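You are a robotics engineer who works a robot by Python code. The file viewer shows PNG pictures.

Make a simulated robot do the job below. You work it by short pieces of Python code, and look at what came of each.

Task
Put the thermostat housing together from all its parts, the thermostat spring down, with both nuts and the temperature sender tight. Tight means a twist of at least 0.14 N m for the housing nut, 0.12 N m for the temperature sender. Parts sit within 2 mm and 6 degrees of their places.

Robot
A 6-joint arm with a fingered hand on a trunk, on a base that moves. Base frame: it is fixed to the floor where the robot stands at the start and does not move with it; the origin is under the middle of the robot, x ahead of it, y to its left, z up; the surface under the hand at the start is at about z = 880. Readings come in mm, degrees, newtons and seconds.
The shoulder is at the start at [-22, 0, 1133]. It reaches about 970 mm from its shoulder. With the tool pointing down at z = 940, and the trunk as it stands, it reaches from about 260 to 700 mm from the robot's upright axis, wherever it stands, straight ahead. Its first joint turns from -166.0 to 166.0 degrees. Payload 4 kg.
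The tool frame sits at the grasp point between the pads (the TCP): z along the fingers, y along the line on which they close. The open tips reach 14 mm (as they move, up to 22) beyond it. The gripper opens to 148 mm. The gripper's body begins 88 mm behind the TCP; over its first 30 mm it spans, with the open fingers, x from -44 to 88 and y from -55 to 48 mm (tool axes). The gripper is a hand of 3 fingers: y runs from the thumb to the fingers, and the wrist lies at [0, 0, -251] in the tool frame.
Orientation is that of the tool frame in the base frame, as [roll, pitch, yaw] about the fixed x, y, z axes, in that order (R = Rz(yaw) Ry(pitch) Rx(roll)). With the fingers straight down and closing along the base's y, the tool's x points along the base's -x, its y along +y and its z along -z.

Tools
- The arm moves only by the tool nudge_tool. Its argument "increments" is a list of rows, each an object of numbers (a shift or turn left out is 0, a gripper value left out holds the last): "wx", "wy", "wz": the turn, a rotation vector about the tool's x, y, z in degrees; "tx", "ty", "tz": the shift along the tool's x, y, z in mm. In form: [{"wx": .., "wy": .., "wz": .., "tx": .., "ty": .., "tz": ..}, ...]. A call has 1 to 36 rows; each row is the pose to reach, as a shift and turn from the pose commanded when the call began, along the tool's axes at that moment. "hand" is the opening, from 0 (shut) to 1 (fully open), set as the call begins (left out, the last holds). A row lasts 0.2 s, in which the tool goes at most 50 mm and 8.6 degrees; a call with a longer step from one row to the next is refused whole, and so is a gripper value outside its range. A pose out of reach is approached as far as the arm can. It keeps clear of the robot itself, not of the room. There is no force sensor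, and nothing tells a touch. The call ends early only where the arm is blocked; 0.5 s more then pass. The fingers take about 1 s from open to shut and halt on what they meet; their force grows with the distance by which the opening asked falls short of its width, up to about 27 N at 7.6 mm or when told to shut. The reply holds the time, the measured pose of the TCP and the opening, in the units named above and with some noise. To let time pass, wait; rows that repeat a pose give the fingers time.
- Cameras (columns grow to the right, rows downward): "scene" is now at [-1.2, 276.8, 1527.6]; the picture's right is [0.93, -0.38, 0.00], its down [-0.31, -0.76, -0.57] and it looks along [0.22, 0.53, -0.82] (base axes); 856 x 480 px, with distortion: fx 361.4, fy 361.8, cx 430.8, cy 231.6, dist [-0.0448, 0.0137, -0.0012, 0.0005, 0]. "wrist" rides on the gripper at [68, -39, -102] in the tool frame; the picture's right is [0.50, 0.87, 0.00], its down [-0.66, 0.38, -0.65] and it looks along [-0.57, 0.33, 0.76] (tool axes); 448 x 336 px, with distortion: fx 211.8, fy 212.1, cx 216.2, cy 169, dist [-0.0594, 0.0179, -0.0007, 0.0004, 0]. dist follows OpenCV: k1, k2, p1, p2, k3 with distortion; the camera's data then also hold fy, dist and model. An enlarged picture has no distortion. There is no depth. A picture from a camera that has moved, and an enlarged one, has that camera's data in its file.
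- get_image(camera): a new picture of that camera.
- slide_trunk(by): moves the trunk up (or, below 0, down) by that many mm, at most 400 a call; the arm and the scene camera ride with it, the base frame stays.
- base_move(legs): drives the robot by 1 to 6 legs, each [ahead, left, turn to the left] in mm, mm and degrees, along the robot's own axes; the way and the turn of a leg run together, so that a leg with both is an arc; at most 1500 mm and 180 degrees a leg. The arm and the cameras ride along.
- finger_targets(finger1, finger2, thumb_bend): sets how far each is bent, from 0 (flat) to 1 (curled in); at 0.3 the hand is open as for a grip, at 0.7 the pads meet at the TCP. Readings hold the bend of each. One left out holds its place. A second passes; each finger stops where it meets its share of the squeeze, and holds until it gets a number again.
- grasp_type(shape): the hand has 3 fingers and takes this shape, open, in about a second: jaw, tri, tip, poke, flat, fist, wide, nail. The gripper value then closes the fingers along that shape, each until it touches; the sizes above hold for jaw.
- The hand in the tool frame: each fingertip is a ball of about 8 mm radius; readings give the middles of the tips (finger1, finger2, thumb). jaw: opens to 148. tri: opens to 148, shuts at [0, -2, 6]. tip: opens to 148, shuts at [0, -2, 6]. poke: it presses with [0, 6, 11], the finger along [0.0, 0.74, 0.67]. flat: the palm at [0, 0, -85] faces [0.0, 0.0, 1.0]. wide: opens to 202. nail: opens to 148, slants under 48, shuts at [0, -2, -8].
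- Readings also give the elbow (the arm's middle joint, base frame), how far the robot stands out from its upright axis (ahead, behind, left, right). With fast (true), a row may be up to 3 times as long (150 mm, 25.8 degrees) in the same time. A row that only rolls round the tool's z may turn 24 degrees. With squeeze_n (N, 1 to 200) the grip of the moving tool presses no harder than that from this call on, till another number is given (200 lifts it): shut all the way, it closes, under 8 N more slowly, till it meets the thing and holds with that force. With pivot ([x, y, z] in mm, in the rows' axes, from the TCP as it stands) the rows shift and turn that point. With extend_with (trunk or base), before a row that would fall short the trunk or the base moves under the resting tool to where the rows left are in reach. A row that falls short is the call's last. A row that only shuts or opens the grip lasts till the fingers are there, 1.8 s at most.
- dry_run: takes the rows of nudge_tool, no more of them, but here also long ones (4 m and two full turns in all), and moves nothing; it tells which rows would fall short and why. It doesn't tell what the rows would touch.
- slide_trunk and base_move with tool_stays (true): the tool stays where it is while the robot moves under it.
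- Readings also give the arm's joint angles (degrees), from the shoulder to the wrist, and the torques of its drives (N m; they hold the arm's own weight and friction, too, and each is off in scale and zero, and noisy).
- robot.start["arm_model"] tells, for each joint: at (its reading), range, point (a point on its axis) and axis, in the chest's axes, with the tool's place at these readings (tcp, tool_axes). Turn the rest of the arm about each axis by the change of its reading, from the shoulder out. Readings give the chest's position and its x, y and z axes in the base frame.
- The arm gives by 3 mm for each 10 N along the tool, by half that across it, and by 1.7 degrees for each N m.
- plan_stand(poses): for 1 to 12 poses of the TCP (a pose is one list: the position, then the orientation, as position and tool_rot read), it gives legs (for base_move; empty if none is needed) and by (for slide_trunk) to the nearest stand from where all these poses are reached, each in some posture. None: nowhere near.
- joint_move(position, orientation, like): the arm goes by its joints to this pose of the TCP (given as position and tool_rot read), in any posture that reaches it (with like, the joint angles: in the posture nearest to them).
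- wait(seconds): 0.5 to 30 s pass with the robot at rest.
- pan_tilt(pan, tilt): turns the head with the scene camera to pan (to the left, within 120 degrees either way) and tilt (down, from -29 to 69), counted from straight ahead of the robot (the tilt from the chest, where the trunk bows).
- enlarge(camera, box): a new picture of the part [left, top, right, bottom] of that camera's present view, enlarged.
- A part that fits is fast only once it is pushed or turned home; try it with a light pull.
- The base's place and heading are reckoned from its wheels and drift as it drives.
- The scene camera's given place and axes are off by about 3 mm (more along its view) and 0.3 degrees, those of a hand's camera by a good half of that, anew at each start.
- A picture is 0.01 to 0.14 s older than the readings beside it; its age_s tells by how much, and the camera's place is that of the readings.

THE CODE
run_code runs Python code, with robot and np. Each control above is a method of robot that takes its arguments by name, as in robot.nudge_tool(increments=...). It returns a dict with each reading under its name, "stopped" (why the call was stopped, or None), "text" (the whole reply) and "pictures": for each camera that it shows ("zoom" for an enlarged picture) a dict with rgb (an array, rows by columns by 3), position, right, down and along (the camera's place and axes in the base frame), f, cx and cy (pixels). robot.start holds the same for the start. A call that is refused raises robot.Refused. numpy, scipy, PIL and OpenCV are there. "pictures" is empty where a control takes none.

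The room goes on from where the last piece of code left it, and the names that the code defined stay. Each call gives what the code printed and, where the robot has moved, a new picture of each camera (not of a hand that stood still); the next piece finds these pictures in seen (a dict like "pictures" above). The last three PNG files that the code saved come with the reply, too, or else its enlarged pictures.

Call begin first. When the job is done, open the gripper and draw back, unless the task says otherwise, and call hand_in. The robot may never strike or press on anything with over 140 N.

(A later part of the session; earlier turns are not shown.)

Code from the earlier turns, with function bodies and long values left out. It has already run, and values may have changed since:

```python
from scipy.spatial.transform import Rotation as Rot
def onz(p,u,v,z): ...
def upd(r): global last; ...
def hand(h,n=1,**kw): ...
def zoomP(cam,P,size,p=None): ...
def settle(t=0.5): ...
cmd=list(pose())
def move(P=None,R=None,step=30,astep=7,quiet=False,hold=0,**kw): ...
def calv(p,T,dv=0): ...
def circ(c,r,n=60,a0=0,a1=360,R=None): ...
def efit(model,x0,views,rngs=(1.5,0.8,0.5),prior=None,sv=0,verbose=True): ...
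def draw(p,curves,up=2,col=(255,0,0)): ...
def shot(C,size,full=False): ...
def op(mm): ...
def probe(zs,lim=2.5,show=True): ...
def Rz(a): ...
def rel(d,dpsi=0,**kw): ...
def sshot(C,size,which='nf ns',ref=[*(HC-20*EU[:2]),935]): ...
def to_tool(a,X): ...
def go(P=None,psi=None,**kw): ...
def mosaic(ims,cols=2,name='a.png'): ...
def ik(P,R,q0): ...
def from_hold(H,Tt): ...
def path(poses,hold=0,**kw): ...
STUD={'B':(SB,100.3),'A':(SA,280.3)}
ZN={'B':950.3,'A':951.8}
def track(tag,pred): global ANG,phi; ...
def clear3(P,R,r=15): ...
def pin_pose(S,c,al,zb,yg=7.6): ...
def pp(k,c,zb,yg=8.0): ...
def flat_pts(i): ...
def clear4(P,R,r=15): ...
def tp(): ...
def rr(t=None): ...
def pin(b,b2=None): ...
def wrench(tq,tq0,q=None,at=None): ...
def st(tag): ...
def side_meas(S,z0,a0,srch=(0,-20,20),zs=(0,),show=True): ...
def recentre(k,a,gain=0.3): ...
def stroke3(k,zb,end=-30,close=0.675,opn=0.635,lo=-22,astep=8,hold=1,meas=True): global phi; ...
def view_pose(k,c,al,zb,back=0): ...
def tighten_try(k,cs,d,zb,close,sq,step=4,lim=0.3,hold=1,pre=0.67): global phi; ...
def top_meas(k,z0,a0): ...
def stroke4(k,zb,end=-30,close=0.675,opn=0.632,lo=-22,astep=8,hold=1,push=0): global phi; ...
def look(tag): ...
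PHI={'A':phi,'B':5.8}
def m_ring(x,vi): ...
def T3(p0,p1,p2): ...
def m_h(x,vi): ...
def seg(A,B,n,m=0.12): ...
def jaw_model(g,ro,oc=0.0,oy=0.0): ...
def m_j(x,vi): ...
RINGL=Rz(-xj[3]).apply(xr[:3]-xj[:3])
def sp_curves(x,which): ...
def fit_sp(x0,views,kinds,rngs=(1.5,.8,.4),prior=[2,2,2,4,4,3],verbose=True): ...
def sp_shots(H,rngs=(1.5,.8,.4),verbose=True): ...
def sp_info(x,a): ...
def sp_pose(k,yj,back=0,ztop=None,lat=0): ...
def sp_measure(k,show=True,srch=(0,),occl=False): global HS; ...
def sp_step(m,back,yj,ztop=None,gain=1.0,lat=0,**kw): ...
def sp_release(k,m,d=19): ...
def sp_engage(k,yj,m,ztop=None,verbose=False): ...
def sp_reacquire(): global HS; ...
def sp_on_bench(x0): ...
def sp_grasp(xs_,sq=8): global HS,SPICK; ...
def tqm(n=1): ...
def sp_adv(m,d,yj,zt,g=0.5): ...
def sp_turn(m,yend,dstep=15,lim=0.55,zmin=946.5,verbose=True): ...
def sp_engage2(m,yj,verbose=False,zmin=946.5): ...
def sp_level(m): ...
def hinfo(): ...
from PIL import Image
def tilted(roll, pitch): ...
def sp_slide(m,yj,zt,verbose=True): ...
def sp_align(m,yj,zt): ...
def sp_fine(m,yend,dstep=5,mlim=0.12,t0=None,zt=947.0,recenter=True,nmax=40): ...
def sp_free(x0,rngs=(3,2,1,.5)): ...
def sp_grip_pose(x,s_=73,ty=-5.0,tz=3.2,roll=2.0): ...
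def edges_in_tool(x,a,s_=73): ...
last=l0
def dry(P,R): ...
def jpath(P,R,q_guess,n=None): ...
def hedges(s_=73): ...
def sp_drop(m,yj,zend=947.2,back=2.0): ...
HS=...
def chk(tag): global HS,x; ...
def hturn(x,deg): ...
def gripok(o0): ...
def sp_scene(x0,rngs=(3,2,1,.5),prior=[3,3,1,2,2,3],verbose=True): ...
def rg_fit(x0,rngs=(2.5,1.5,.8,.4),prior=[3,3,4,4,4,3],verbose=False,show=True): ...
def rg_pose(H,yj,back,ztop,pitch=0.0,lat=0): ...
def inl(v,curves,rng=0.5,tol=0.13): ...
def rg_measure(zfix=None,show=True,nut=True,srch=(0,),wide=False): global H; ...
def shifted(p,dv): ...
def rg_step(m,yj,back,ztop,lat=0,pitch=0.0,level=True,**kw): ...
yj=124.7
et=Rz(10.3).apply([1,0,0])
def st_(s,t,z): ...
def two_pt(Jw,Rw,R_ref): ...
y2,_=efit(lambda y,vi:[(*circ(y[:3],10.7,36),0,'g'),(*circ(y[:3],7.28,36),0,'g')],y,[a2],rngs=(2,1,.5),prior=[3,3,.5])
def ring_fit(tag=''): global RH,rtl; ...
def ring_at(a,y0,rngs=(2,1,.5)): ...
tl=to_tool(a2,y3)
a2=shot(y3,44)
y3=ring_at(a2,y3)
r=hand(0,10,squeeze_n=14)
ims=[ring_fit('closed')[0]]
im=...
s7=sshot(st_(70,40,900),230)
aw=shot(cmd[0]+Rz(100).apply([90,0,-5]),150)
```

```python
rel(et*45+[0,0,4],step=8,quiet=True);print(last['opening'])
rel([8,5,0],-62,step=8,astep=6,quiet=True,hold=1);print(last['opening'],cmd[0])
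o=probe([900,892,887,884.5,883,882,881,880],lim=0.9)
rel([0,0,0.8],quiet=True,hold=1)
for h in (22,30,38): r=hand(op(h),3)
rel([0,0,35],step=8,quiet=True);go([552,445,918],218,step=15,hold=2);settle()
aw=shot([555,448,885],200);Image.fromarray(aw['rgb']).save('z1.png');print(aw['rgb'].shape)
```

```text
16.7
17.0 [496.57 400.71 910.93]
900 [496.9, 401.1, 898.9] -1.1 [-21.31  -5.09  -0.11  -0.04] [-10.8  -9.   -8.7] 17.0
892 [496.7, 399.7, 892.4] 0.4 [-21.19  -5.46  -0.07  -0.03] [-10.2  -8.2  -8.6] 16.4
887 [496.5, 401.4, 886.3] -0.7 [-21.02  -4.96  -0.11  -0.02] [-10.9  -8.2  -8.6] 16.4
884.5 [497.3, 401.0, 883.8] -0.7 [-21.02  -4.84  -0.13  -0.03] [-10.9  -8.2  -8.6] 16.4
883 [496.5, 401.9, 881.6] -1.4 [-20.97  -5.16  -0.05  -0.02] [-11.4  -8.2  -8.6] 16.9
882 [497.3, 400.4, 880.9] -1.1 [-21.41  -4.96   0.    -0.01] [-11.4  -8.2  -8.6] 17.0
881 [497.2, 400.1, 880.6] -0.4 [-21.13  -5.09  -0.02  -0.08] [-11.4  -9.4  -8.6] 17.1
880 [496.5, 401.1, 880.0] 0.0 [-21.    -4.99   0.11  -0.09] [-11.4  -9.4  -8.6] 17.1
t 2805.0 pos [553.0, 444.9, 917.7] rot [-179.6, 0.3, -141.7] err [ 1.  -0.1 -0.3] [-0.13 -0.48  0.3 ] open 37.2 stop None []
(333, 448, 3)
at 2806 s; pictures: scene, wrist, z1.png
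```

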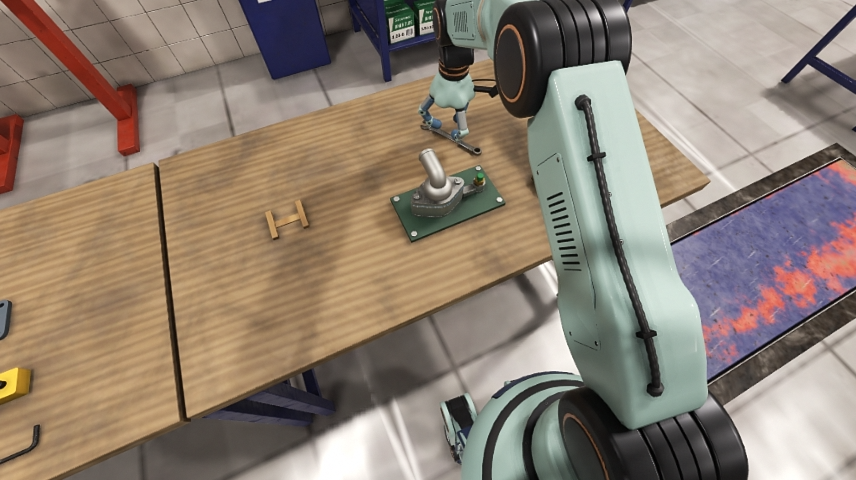

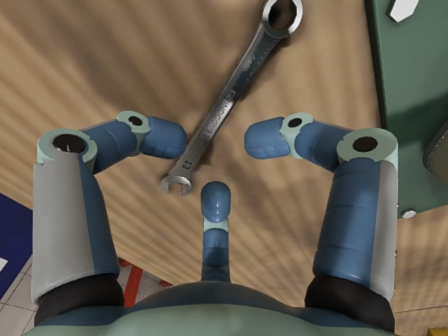

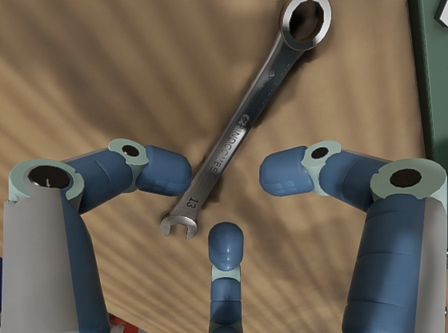

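```python
rc=onz(aw,306,20,889.3);js=onz(aw,179,228,885.3);hd=np.degrees(np.arctan2(*(js-rc)[[1,0]]));print(rc,js,np.linalg.norm(rc-js),hd);assert 143<np.linalg.norm(rc-js)<157
R0j=Rz(hd+15.4);x0=np.r_[rc-R0j.apply(RINGL),R0j.as_rotvec(degrees=True)]
xs_,a,b=sp_on_bench(x0);print(xs_);assert inl(b,sp_curves(xs_,'r'),.6,.2)>25
ims=sp_grasp(xs_,sq=6);hinfo()
def shake(n=30): return upd(robot.nudge_tool(increments=[dict(tx=1.0*np.sin(q_*np.pi/3),tz=0.7*np.sin(q_*np.pi/5)) for q_ in range(1,n+1)]))
for i in range(4): shake();chk('t%d'%last['time_s'])
mosaic(ims)
```

```text
[495.01 392.73 889.3 ] [608.96 486.82 885.3 ] 147.8293925666121 39.547203728459
fit [610.86 489.39 885.15   0.02  -0.02   0.08] n 106 med mm 0.057
[610.86 489.39 885.15   0.01  -0.03  55.03]
884 [546.7, 443.9, 883.5] -0.5 [-22.31  -5.77  -0.15  -0.03] [-8.1 -7.5 -8.2] 37.2
882 [546.6, 443.0, 880.9] -1.1 [-22.96  -5.64  -0.15  -0.02] [-8.1 -7.5 -8.2] 37.2
881.2 [546.0, 443.4, 879.2] -2.0 [-22.86  -5.69  -0.11   0.  ] [-8.1 -7.5 -8.2] 37.2
880.4 [545.8, 443.4, 878.8] -1.6 [-21.86  -5.6   -0.05  -0.01] [-7.2 -7.5 -8.2] 37.4
879.6 [545.8, 443.4, 878.7] -0.9 [-21.43  -4.74  -0.2   -0.01] [-7.2 -7.5 -8.2] 37.6
878.8 [546.2, 443.8, 879.3] 0.5 [-19.96  -4.43   0.01  -0.01] [-8.9 -8.5 -8.2] 38.2
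10.0 [[6.8, 5.4, -7.2], [-6.7, 5.0, -7.7], [-0.4, -20.4, -7.5]]
fit [611.19 488.03 891.62   6.43  -0.93  -1.74] n 73 med mm 0.145
jaw [611.19 488.03 891.62] rpy [ 2.7 -5.8 53.1] | in tool [-78.87  -7.15  -3.16] [   3.    -5.8 -166.5]
fit [611.14 488.15 891.38  -0.04   0.04   0.03] n 69 med mm 0.111
jaw [611.14 488.15 891.38] rpy [ 2.7 -5.8 53.2] | in tool [-78.91  -7.02  -2.93] [   3.    -5.7 -166.5]
hold [-78.9  -7.   -2.9] [   3.    -5.7 -166.5] [[7.0, 4.5, -7.6], [-7.3, 4.4, -8.4], [-0.3, -19.3, -7.0]] 8.8 2815.4
t2821 jaw [611.66 487.78 892.12] rpy [ 3.  -5.9 53.2] | in tool [-78.92  -7.08  -2.89] [   3.1   -5.7 -166.5]
     8.8 [[7.0, 4.5, -7.6], [-7.3, 4.4, -8.4], [-0.3, -19.3, -7.0]] [0.12, -23.49, 0.01, -6.18, -0.17, 0.03, 0.02]
t2828 jaw [611.32 487.46 891.71] rpy [ 2.8 -5.7 53.2] | in tool [-78.94  -7.12  -2.83] [   3.1   -5.7 -166.5]
     8.8 [[7.0, 4.5, -7.6], [-7.3, 4.4, -8.4], [-0.3, -19.3, -7.0]] [0.48, -23.37, -0.02, -6.23, -0.12, -0.01, -0.01]
t2834 jaw [611.63 487.59 891.81] rpy [ 2.8 -5.8 53. ] | in tool [-78.92  -7.2   -2.83] [   3.    -5.8 -166.7]
     8.8 [[7.0, 4.5, -7.6], [-7.3, 4.4, -8.4], [-0.3, -19.3, -7.0]] [0.35, -22.91, 0.05, -6.39, -0.17, -0.02, 0.04]
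t2841 jaw [611.99 488.64 891.71] rpy [ 3.  -6.  52.9] | in tool [-79.13  -7.2   -2.67] [   3.2   -5.9 -166.8]
     8.8 [[7.0, 4.5, -7.6], [-7.3, 4.4, -8.4], [-0.3, -19.3, -7.0]] [0.47, -23.06, -0.02, -6.01, -0.1, -0.12, -0.01]
at 2841 s; pictures: scene, wrist, a.png
```

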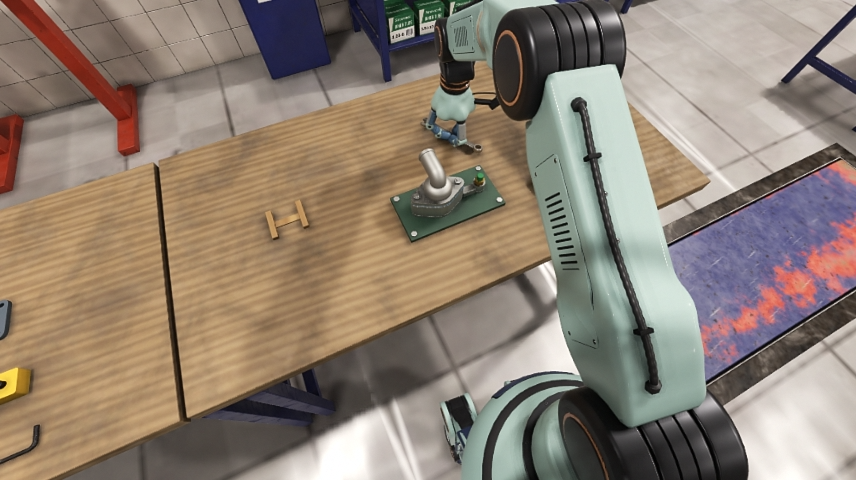

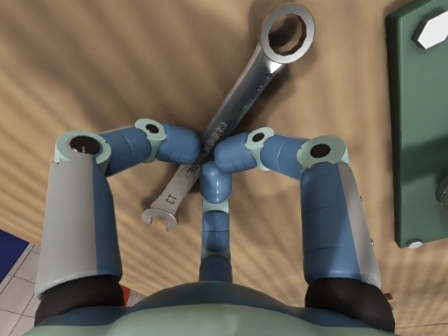

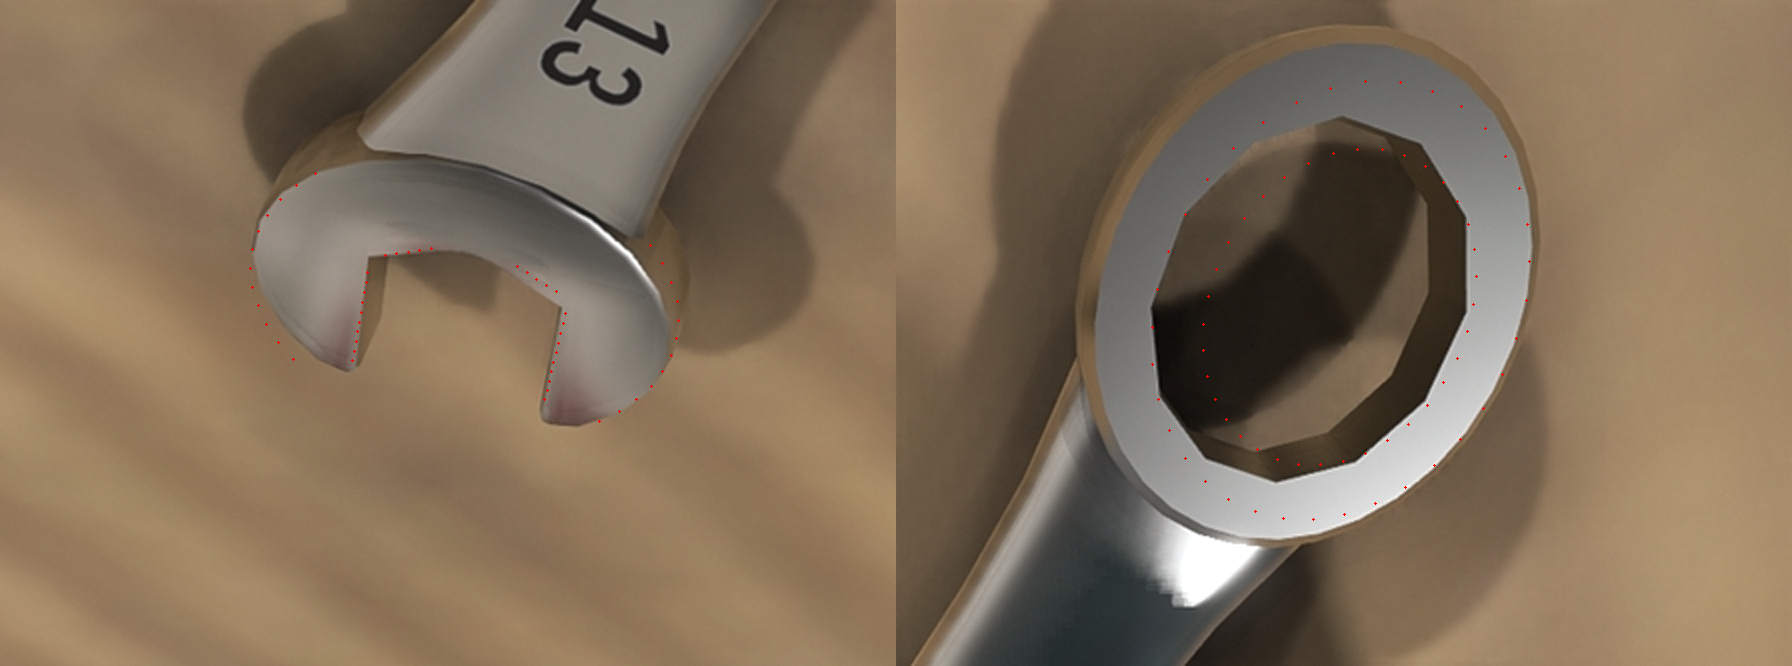

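```python
def sp_refit():
    global HS
    x0=from_hold(HS,cmd);a=shot(x0[:3],44);x0=from_hold(HS,a['T']);R0j=Rot.from_rotvec(x0[3:],degrees=True);b=calv(zoomP('wrist',x0[:3]+R0j.apply(RINGL),40,a['full']),a['T']);best=None
    for dp in (0,2,4,-2):
        for dy in (0,1.2,-1.2):
            xx=x0.copy();xx[3:]=(Rz(dy)*R0j*Rot.from_euler('y',dp,degrees=True)).as_rotvec(degrees=True)
            xx=fit_sp(xx,[a,b],'jr',rngs=(2.5,1.5,.8,.4),prior=[2,2,2,5,5,3],verbose=False);sc=inl(a,sp_curves(xx,'j'))+inl(b,sp_curves(xx,'r'),.6,.2)
            if best is None or sc>best[0]: best=(sc,xx)
    print(best[0]);HS=sp_info(best[1],a);return [draw(a,sp_curves(best[1],'j')),draw(b,sp_curves(best[1],'r'))]
ims=sp_refit();shake();chk('a');shake();chk('b');print(hedges(79));mosaic(ims)
```

```text
94
jaw [612.68 489.28 891.1 ] rpy [ 7.  -1.6 55. ] | in tool [-80.07  -7.15  -2.06] [   7.2   -1.5 -164.6]
a jaw [612.64 489.21 891.91] rpy [ 7.  -1.7 55.1] | in tool [-80.05  -7.18  -2.09] [   7.2   -1.5 -164.7]
     8.8 [[7.0, 4.5, -7.6], [-7.3, 4.4, -8.4], [-0.3, -19.3, -7.0]] [0.43, -23.69, 0.09, -5.73, -0.09, -0.13, 0.01]
b jaw [612.24 487.53 891.23] rpy [ 7.  -1.7 55. ] | in tool [-80.06  -7.2   -2.1 ] [   7.2   -1.5 -164.7]
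     8.8 [[7.0, 4.5, -7.6], [-7.3, 4.4, -8.4], [-0.3, -19.3, -7.0]] [0.15, -22.73, 0.05, -6.23, -0.07, 0.0, 0.04]
[array([ -1. , -13. ,  -0.4]), array([-1. , -1.1, -2. ])]
at 2854 s; pictures: scene, wrist, a.png
```

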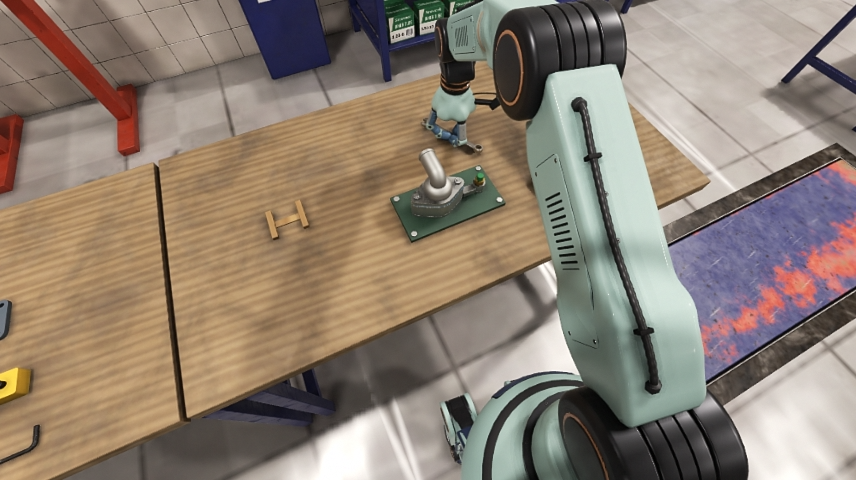

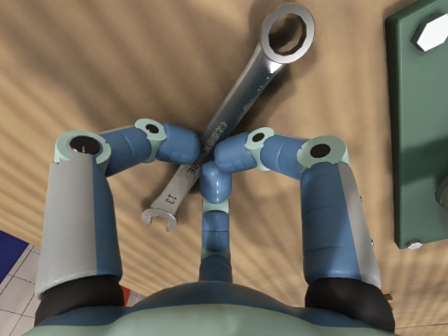

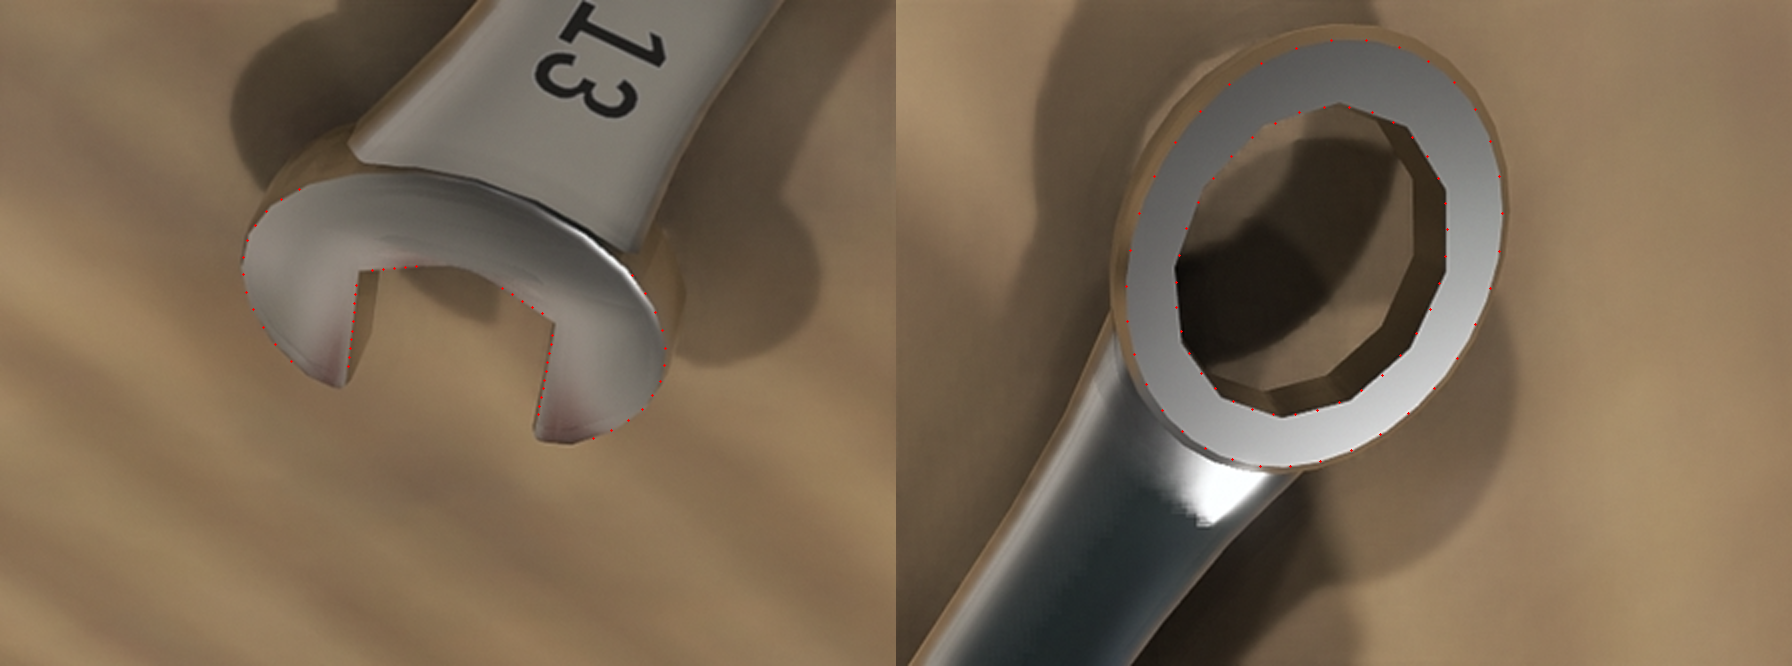

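```python
k='A';S=STUD[k][0];ZN[k]=946.95;PHI[k]=34.7
rel([-5,0,25],step=10,quiet=True);go([520,430,1040],step=25,quiet=True)
P,R=sp_pose('A',64.7,45);move([P[0],P[1],1040],R,step=25,quiet=True,hold=1);chk('high');assert last['opening']>7.5
P,R=sp_pose('A',64.7,45,ztop=948);move(P+[0,0,15],R,step=15,quiet=True);move(P,R,step=5,quiet=True)
P,R=sp_pose('A',64.7,24,ztop=948);move(P,R,step=6,hold=2)
m=sp_measure('A',srch=(0,-10,10));hinfo();sp_level(m);m=sp_measure('A')
def gripok(o0): assert abs(last['opening']-o0)<1.2,('grip changed',last['opening'])
m,yj=sp_align(m,64.7,947.4);print(yj);hinfo()
mosaic([m['im']])
```

```text
high jaw [ 358.2   438.83 1042.41] rpy [ 2.9 -0.6 65.2] | in tool [-80.01  -6.74  -1.93] [  10.    -2.  -164.3]
     8.8 [[5.9, 4.4, -8.3], [-5.7, 3.6, -7.9], [-0.3, -19.3, -7.0]] [0.1, -10.53, -0.04, -5.79, -0.25, -0.14, 0.02]
t 2863.1 pos [312.0, 403.2, 943.3] rot [-169.5, 1.0, -130.9] err [ 1.08  0.51 -0.48] [-0.05 -0.35  0.23] open 8.8 stop None []
jaw along,lat,z [-24.63  -0.17 947.54] rpy [ 0.4 -0.4 64.9] | nut 35.1 947.25 mis -0.2 sc 23 33 dv [-0.19 -1.02 -0.3 ] hold [-80.   -6.8  -2. ]
hold [-80.   -6.8  -2. ] [  10.7   -2.2 -164.3] [[5.9, 4.4, -8.3], [-5.7, 3.6, -7.9], [-0.3, -19.3, -7.0]] 8.8 2863.1
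jaw along,lat,z [-24.33  -0.11 947.71] rpy [ 0.4 -0.4 64.9] | nut 33.9 947.22 mis 1.0 sc 24 23 dv [-0.13 -0.65 -0.19] hold [-80.   -6.8  -2. ]
jaw along,lat,z [-24.33  -0.11 947.76] rpy [ 0.5 -0.4 64.9] | nut 35.0 947.21 mis -0.1 sc 24 31 dv [-0.06 -0.72 -0.2 ] hold [-80.   -6.8  -2. ]
jaw along,lat,z [-17.7    0.43 948.15] rpy [-0.  -0.1 64.9] | nut 35.2 947.08 mis -0.3 sc 23 23 dv [-0.47  0.35  0.04] hold [-80.   -6.8  -2. ]
jaw along,lat,z [-16.58   0.42 947.93] rpy [ 0.1 -0.2 64.9] | nut 34.6 947.16 mis 0.3 sc 24 25 dv [ 0.13 -0.49 -0.12] hold [-80.   -6.8  -2. ]
Traceback (most recent call last):
  File "code249", line 8, in <module>
    m,yj=sp_align(m,64.7,947.4);print(yj);hinfo()
         ~~~~~~~~^^^^^^^^^^^^^^
  File "code200", line 23, in sp_align
    sp_adv(m,min(1.5,-14.2-m['rl'][0]),yj,zt,g=0.6);m=sp_measure(k)
                                                      ~~~~~~~~~~^^^
AssertionError: ('spanner not where expected', np.int64(6))
at 2867 s; pictures: scene, wrist, 5344_zoom.png, 5345_zoom.png, 5346_zoom.png
```

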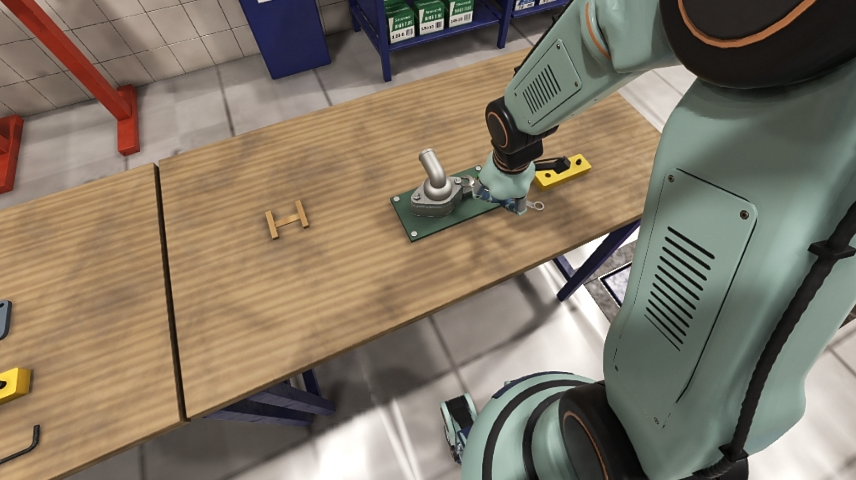

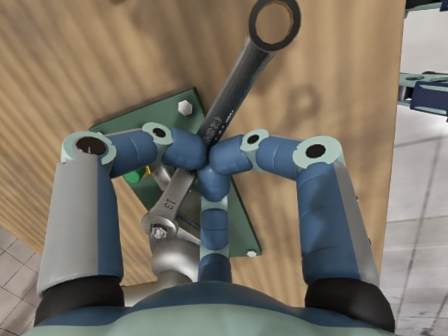

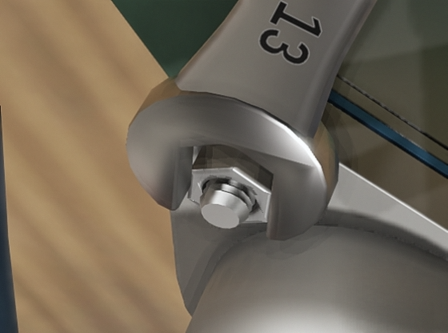

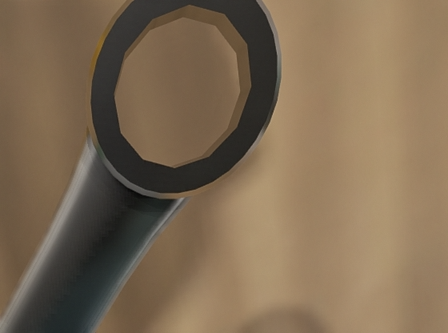

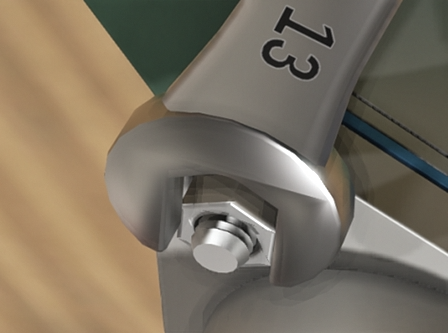

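```python
print(last['opening'],last['fingertips'],last['joint torques']);HSold=HS
x0=from_hold(m['a'] and HS,cmd)
def sp_refit2(H0):
    x0=from_hold(H0,cmd);a=shot(x0[:3],50);x0=from_hold(H0,a['T']);R0j=Rot.from_rotvec(x0[3:],degrees=True);b=calv(zoomP('wrist',x0[:3]+R0j.apply(RINGL),46,a['full']),a['T']);best=None
    G_=np.array([-77,21,-1.5])
    for dr in (0,8,16):
      for dp in (0,-2.5,2.5):
        for dy in (0,2.5,-2.5):
            Rn=Rz(dy)*R0j*Rz(-15.4)*Rot.from_euler('yx',[dp,dr],degrees=True)*Rz(15.4);xx=np.r_[x0[:3]+R0j.apply(G_)-Rn.apply(G_),Rn.as_rotvec(degrees=True)]
            xx=fit_sp(xx,[a,b],'jr',rngs=(2.5,1.2,.5),prior=[3,3,3,6,6,3],verbose=False);sc=inl(a,sp_curves(xx,'j'))+inl(b,sp_curves(xx,'r'),.6,.2)
            if best is None or sc>best[0]: best=(sc,xx)
    print(best[0]);return best[1],a,b
x,a,b=sp_refit2(HS);Hn=sp_info(x,a);e=Rot.from_rotvec(x[3:],degrees=True).as_euler('xyz',degrees=True);print(Rz(-e[2]).apply(x[:3]-[S[0],S[1],0]),edges_in_tool(x,a,79))
s7=sshot([*S[:2],945],60)
mosaic([draw(a,sp_curves(x,'j')+[circ(S,2.95,24)]),draw(b,sp_curves(x,'r')),draw(s7,sp_curves(x,'j'))])
```

```text
6.2 [[5.2, 2.1, -9.7], [-4.4, 2.0, -9.8], [0.0, -13.7, -10.1]] [0.99, -13.42, -0.12, -3.73, -0.14, -0.3, 0.02]
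77
jaw [370.63 467.98 952.32] rpy [ 8.4 -5.8 67.4] | in tool [-79.1   -6.25  -8.54] [  18.9   -8.7 -162.9]
[-14.56   2.49 952.32] [array([ -0.8, -14.7,  -0.2]), array([-0. , -3.5, -4.4])]
at 2867 s; pictures: a.png
```

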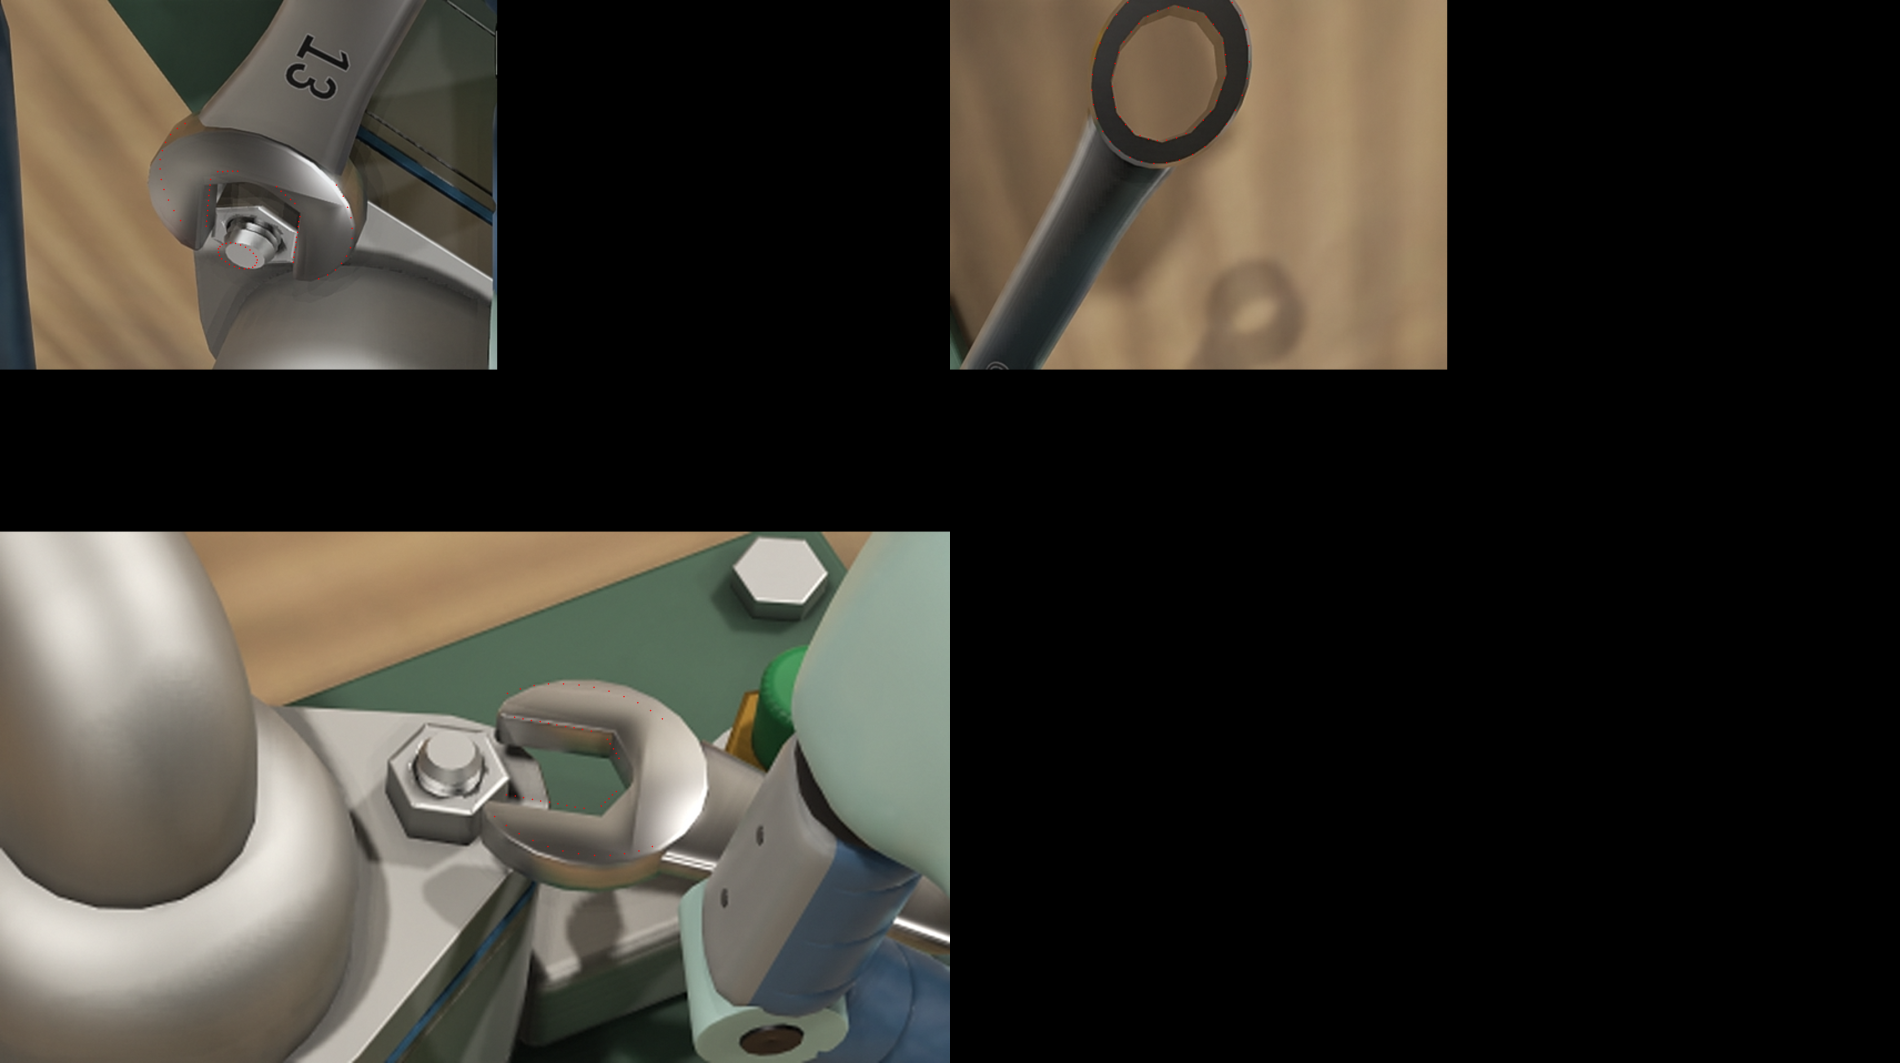

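```python
HS=Hn
Jt=np.array([346,437,897.5]);Rjt=Rz(50)*Rot.from_euler('y',-3.2,degrees=True)*Rot.from_euler('x',12,degrees=True)*Rz(15.4)
Rt=Rjt*HS[1].inv();Pt=Jt-Rt.apply(HS[0]);print(Pt,Rt.as_euler('xyz',degrees=True),ik(Pt,Rt,last['joint angles'])[0].round(1))
P0,R0=cmd[0].copy(),cmd[1];ej=Rz(65).apply([1,0,0]);W=[]
for d in (4,10,16): W.append((P0-d*ej,R0))
Pa=W[-1][0];Pb=Pt+[0,0,40];rv=(Rt*R0.inv()).as_rotvec()
for t in (.33,.66,1): W.append((Pa+(Pb-Pa)*t,Rot.from_rotvec(rv*t)*R0))
for dz in (28,18,11,7): W.append((Pt+[0,0,dz],Rt))
r=path(W,hold=1);print(r['opening'],r['fingertips'],r['position'],r['joint angles'])
s7=sshot([305,385,895],170);Image.fromarray(s7['rgb']).save('z1.png')
```

```text
[288.5  382.48 888.  ] [-171.56    0.1  -132.96] [   8.2   20.8    0.   131.8  -15.9   14.  -129.5]
0.1 [[4.2, 3.1, -6.5], [-5.0, 3.0, -7.4], [-0.1, -8.5, -6.9]] [288.9, 381.8, 893.6] [8.1, 19.9, 0.0, 132.0, -16.1, 14.2, -129.5]
at 2870 s; pictures: scene, wrist, z1.png
```

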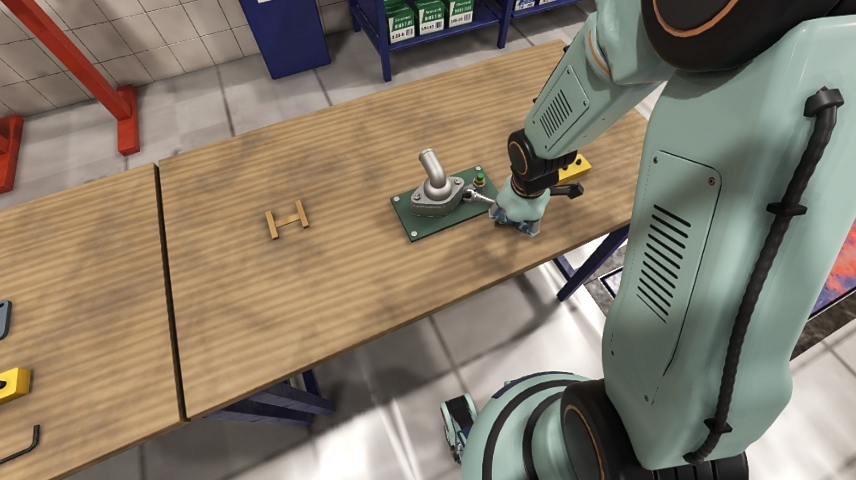

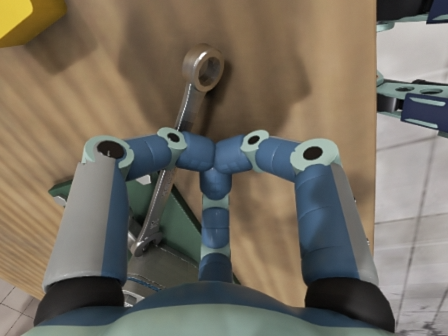

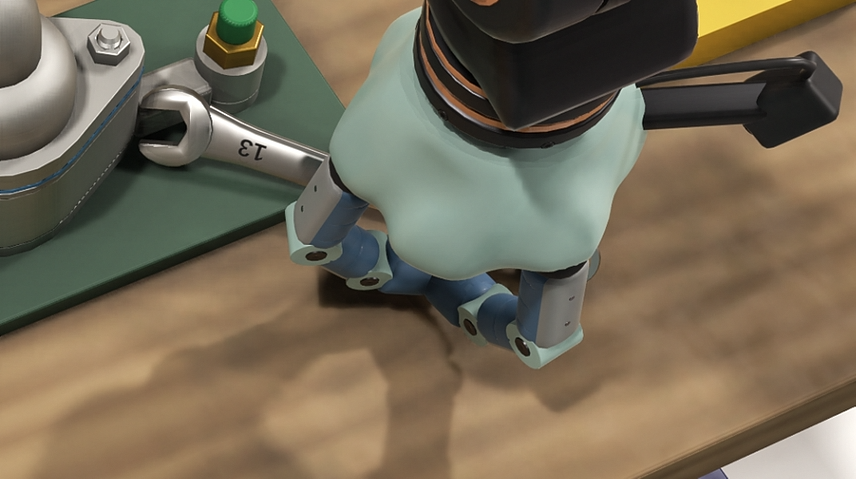

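```python
rel([-3,3,30],step=6,quiet=True);rel([0,0,40],step=15,quiet=True);go([325,360,985],228,step=20,quiet=True)
upd(robot.grasp_type(shape='jaw'));hand(op(50),6,squeeze_n=12);settle()
a1=shot([325,400,900],190);s1=sshot([325,400,900],160)
Image.fromarray(s1['rgb']).save('z1.png');Image.fromarray(a1['rgb']).resize((896,666)).save('z2.png');print(s1['rgb'].shape,a1['rgb'].shape)
```

```text
(479, 856, 3) (333, 448, 3)
at 2878 s; pictures: scene, wrist, z1.png, z2.png
```

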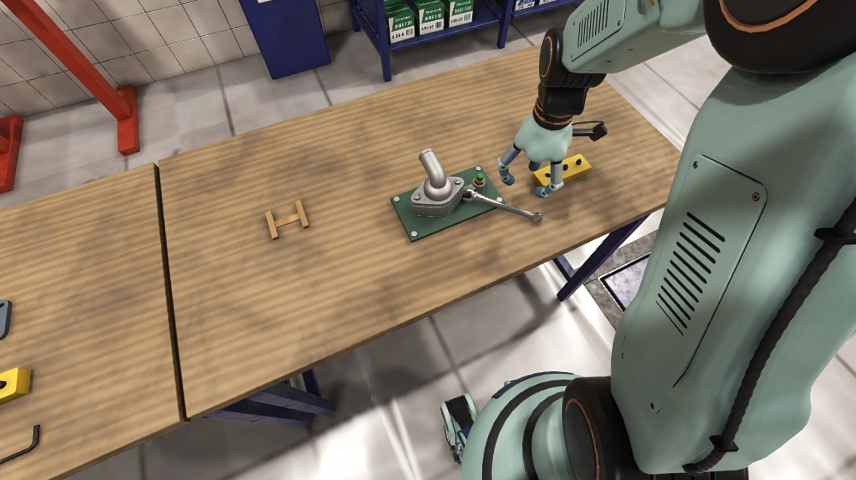

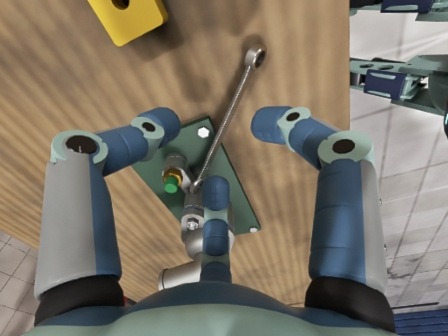

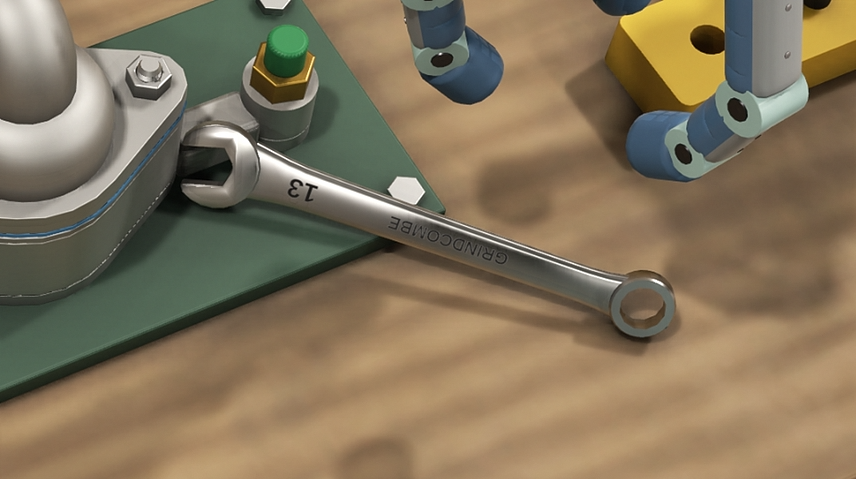

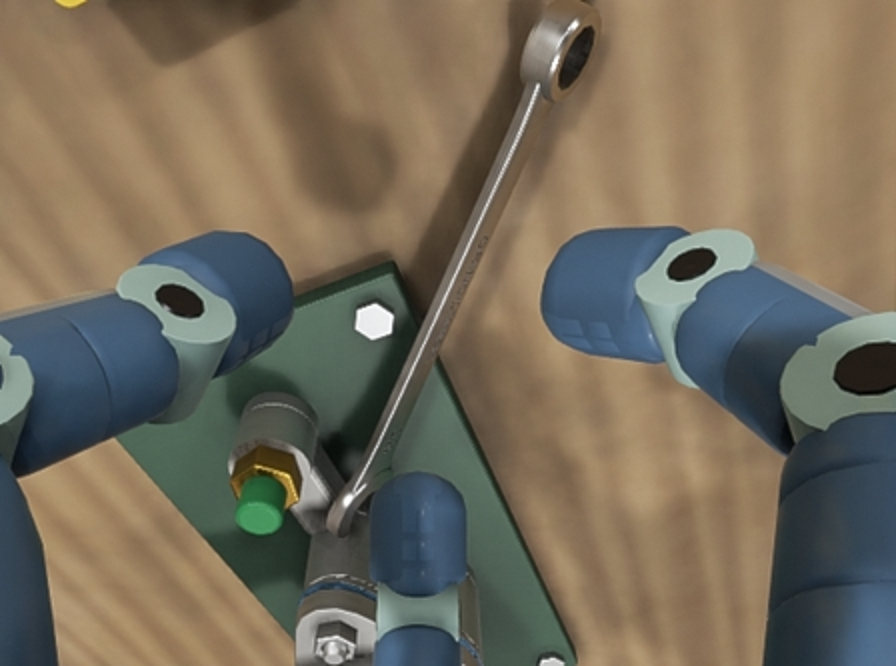

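```python
rc=onz(s1,641,305,891.5);js=onz(s1,213,168,905);v=js-rc;hd=np.degrees(np.arctan2(v[1],v[0]));print(rc,js,np.linalg.norm(v),hd)
best=None
for rr_ in (-50,-62,-74):
    R0j=Rz(hd)*Rot.from_euler('y',-5,degrees=True)*Rot.from_euler('x',rr_,degrees=True)*Rz(15.4);x0=np.r_[rc-R0j.apply(RINGL),R0j.as_rotvec(degrees=True)]
    x0[3:]=(Rot.align_vectors([v],[R0j.apply(-RINGL)])[0]*R0j).as_rotvec(degrees=True);x0[:3]=js
    xx,j,b=sp_scene(x0,prior=[3,3,1.5,6,6,3],verbose=False);sc=inl(j,sp_curves(xx,'j'),.5,.2)+inl(b,sp_curves(xx,'r'),.5,.2);print(sc)
    if best is None or sc>best[0]: best=(sc,xx,j,b)
xs_=best[1];mosaic([draw(best[2],sp_curves(xs_,'j')),draw(best[3],sp_curves(xs_,'r')),draw(a1,sp_curves(xs_,'r')+sp_curves(xs_,'j'))])
for bd in (0.55,0.6,0.63,0.66,0.68,0.7,0.73,0.76):
    r=upd(robot.finger_targets(finger1=min(bd,0.68),finger2=min(bd,0.68),thumb_bend=bd if bd<=0.66 else 0.6));print(bd,r['bend'],r['fingertips'],r['opening'])
for bd in (0.66,0.7,0.73,0.76,0.8):
    r=upd(robot.finger_targets(finger1=0.55,finger2=0.55,thumb_bend=bd));print(bd,r['bend'],r['fingertips'],r['opening'])
```

```text
[284.11 334.49 891.5 ] [363.88 459.36 905.  ] 148.7893171766255 57.427284365830964
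[365.6  459.28 903.88] [-53.5   6.3  67.2] ring [283.5 333.9 890.1]
104
[365.57 459.29 903.92] [-53.8   6.3  67.1] ring [283.5 333.9 890.1]
103
[365.59 459.28 903.9 ] [-54.    6.4  67.1] ring [283.5 333.9 890.2]
103
0.55 [0.55, 0.55, 0.55] [[29.5, 17.8, 6.3], [-30.0, 18.6, 4.7], [0.7, -36.0, 5.8]] 46.1
0.6 [0.6, 0.6, 0.6] [[24.0, 14.1, 6.2], [-22.9, 13.0, 5.4], [-0.8, -27.1, 5.5]] 31.8
0.63 [0.63, 0.63, 0.63] [[17.9, 10.1, 6.1], [-18.4, 10.6, 6.0], [-0.1, -21.6, 6.3]] 20.8
0.66 [0.66, 0.66, 0.65] [[13.9, 8.6, 5.5], [-13.8, 7.8, 6.1], [-0.5, -15.8, 6.4]] 12.3
0.68 [0.68, 0.68, 0.6] [[10.2, 6.2, 6.1], [-11.4, 6.1, 5.9], [0.2, -26.1, 6.7]] 18.7
0.7 [0.68, 0.68, 0.6] [[10.2, 6.2, 6.1], [-11.4, 6.1, 5.9], [0.2, -26.1, 6.7]] 18.8
0.73 [0.68, 0.68, 0.6] [[10.2, 6.2, 6.1], [-11.4, 6.1, 5.9], [0.2, -26.1, 6.7]] 18.8
0.76 [0.68, 0.68, 0.6] [[10.2, 6.2, 6.1], [-11.4, 6.1, 5.9], [0.2, -26.1, 6.7]] 18.8
0.66 [0.62, 0.61, 0.66] [[21.2, 12.1, 5.4], [-22.5, 12.8, 4.9], [-0.3, -16.1, 6.3]] 19.5
0.7 [0.55, 0.55, 0.7] [[30.7, 17.5, 6.2], [-31.8, 17.6, 6.2], [0.0, -8.0, 6.3]] 24.9
0.73 [0.55, 0.55, 0.74] [[30.7, 17.5, 6.2], [-31.8, 17.6, 6.2], [0.3, -2.2, 2.8]] 21.6
0.76 [0.55, 0.55, 0.78] [[30.7, 17.5, 6.2], [-31.8, 17.6, 6.2], [-0.2, 0.7, -0.2]] 20.5
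0.8 [0.55, 0.55, 0.85] [[30.7, 17.5, 6.2], [-31.8, 17.6, 6.2], [-0.2, 9.1, -7.3]] 19.4
at 2891 s; pictures: scene, wrist, a.png
```

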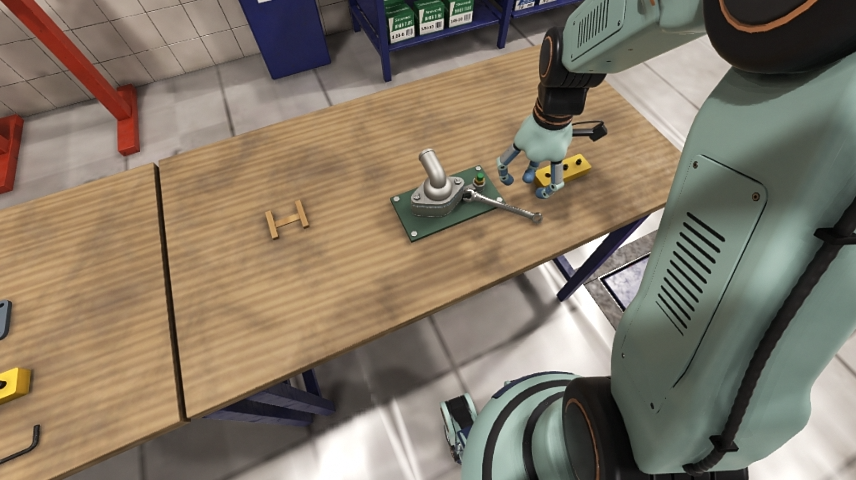

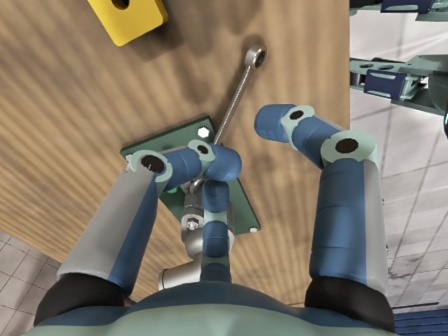

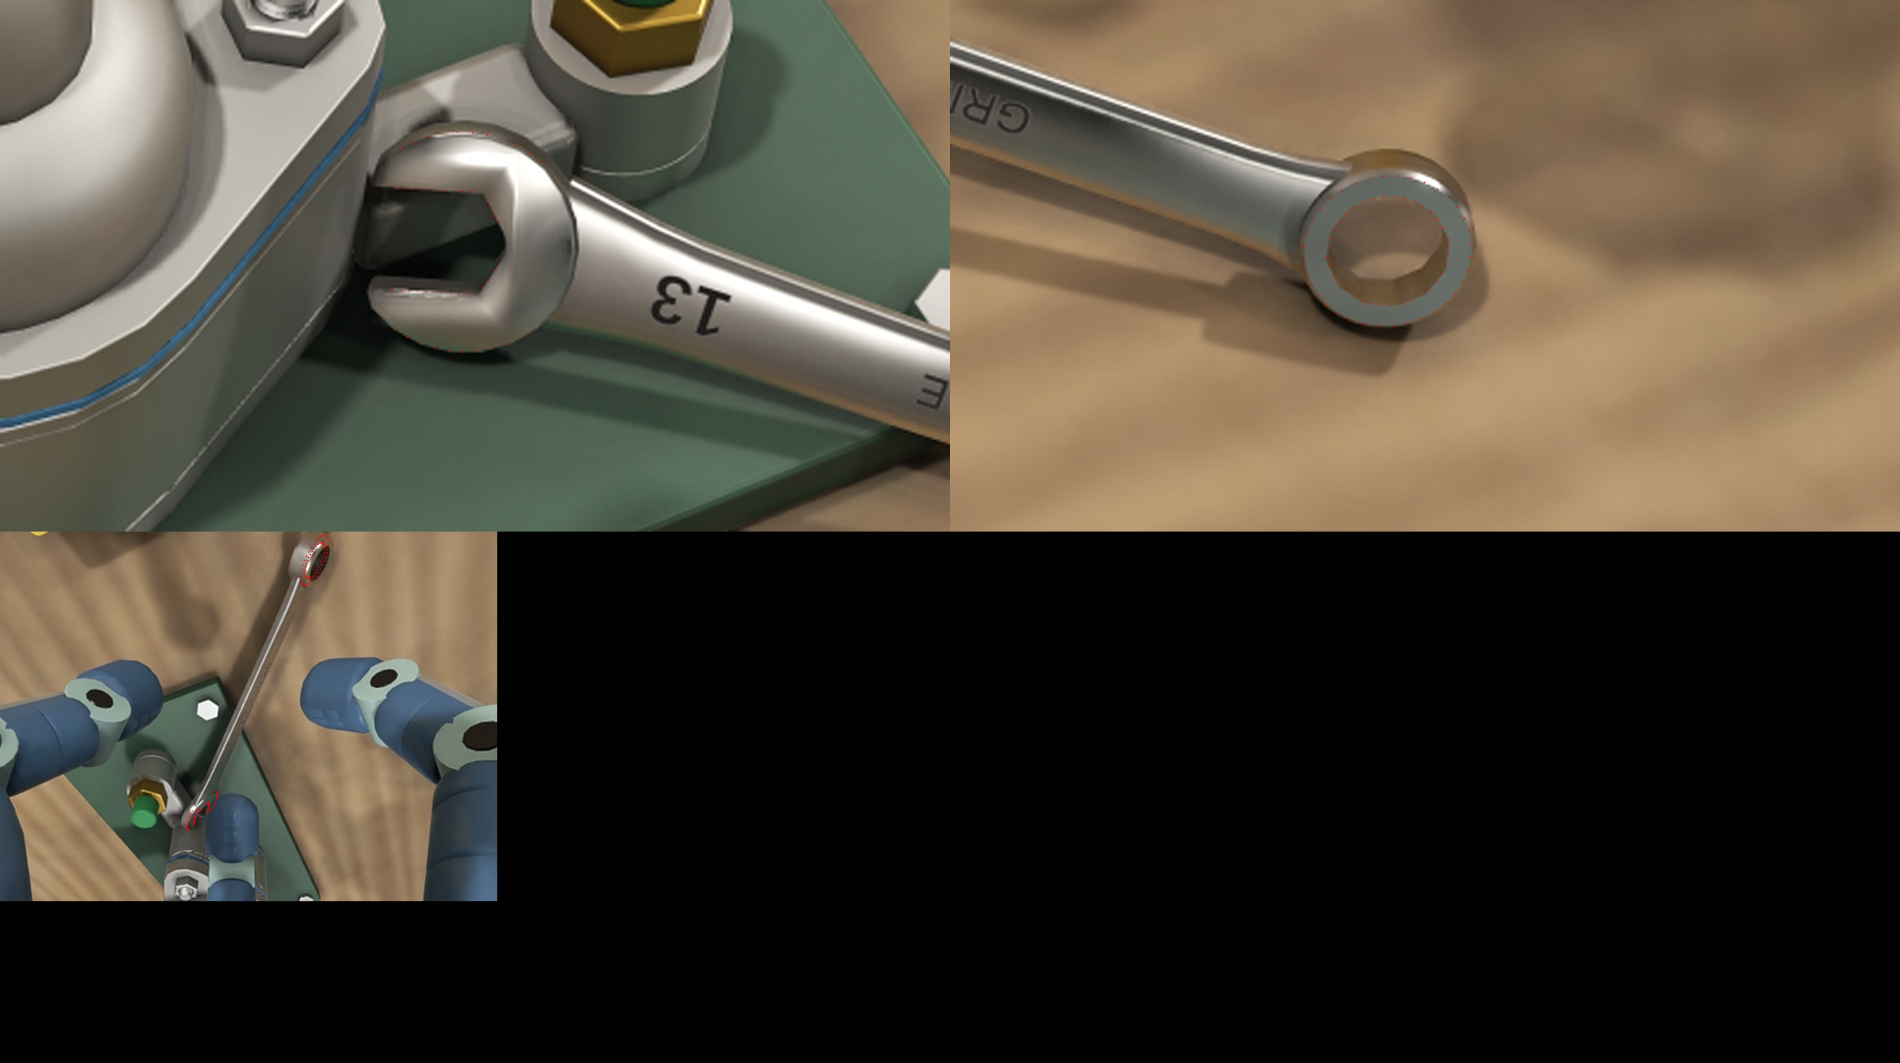

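```python
Rj=Rot.from_rotvec(xs_[3:],degrees=True);Rh=Rj*Rz(-15.4);G=xs_[:3]+Rh.apply([-97,0,-1.5]);u=Rh.apply([1,0,0]);psi=np.degrees(np.arctan2(u[1],u[0]))+180;print(G,u,psi)
assert np.linalg.norm(G-[313,378,894])<8
upd(robot.grasp_type(shape='jaw'));hand(op(28),6,squeeze_n=12)
yt=np.array([np.sin(np.radians(psi)),-np.cos(np.radians(psi)),0]);T0=G+2.0*yt
print(ik(np.r_[T0[:2],900],Rz(psi)*Rot.from_euler('x',180,degrees=True),last['joint angles'])[0].round(1))
go([*T0[:2],925],psi,step=15,hold=2)
a3=shot(G,110);line=[(np.array([xs_[:3]+Rh.apply([-t,w_,-1.5]) for t in np.linspace(20,135,24)]),None,0,'g') for w_ in (-6,6)]
Image.fromarray(draw(a3,line)).save('z1.png')
```

```text
[315.63 376.89 892.61] [0.53 0.84 0.11] 238.0455060812095
[  11.3   23.6    0.   121.     2.9   28.5 -161.3]
t 2896.9 pos [314.3, 377.3, 923.9] rot [-180.0, 0.0, -122.0] err [ 0.36 -0.65 -1.1 ] [-0.   -0.   -0.05] open 27.7 stop None []
at 2897 s; pictures: scene, wrist, z1.png
```

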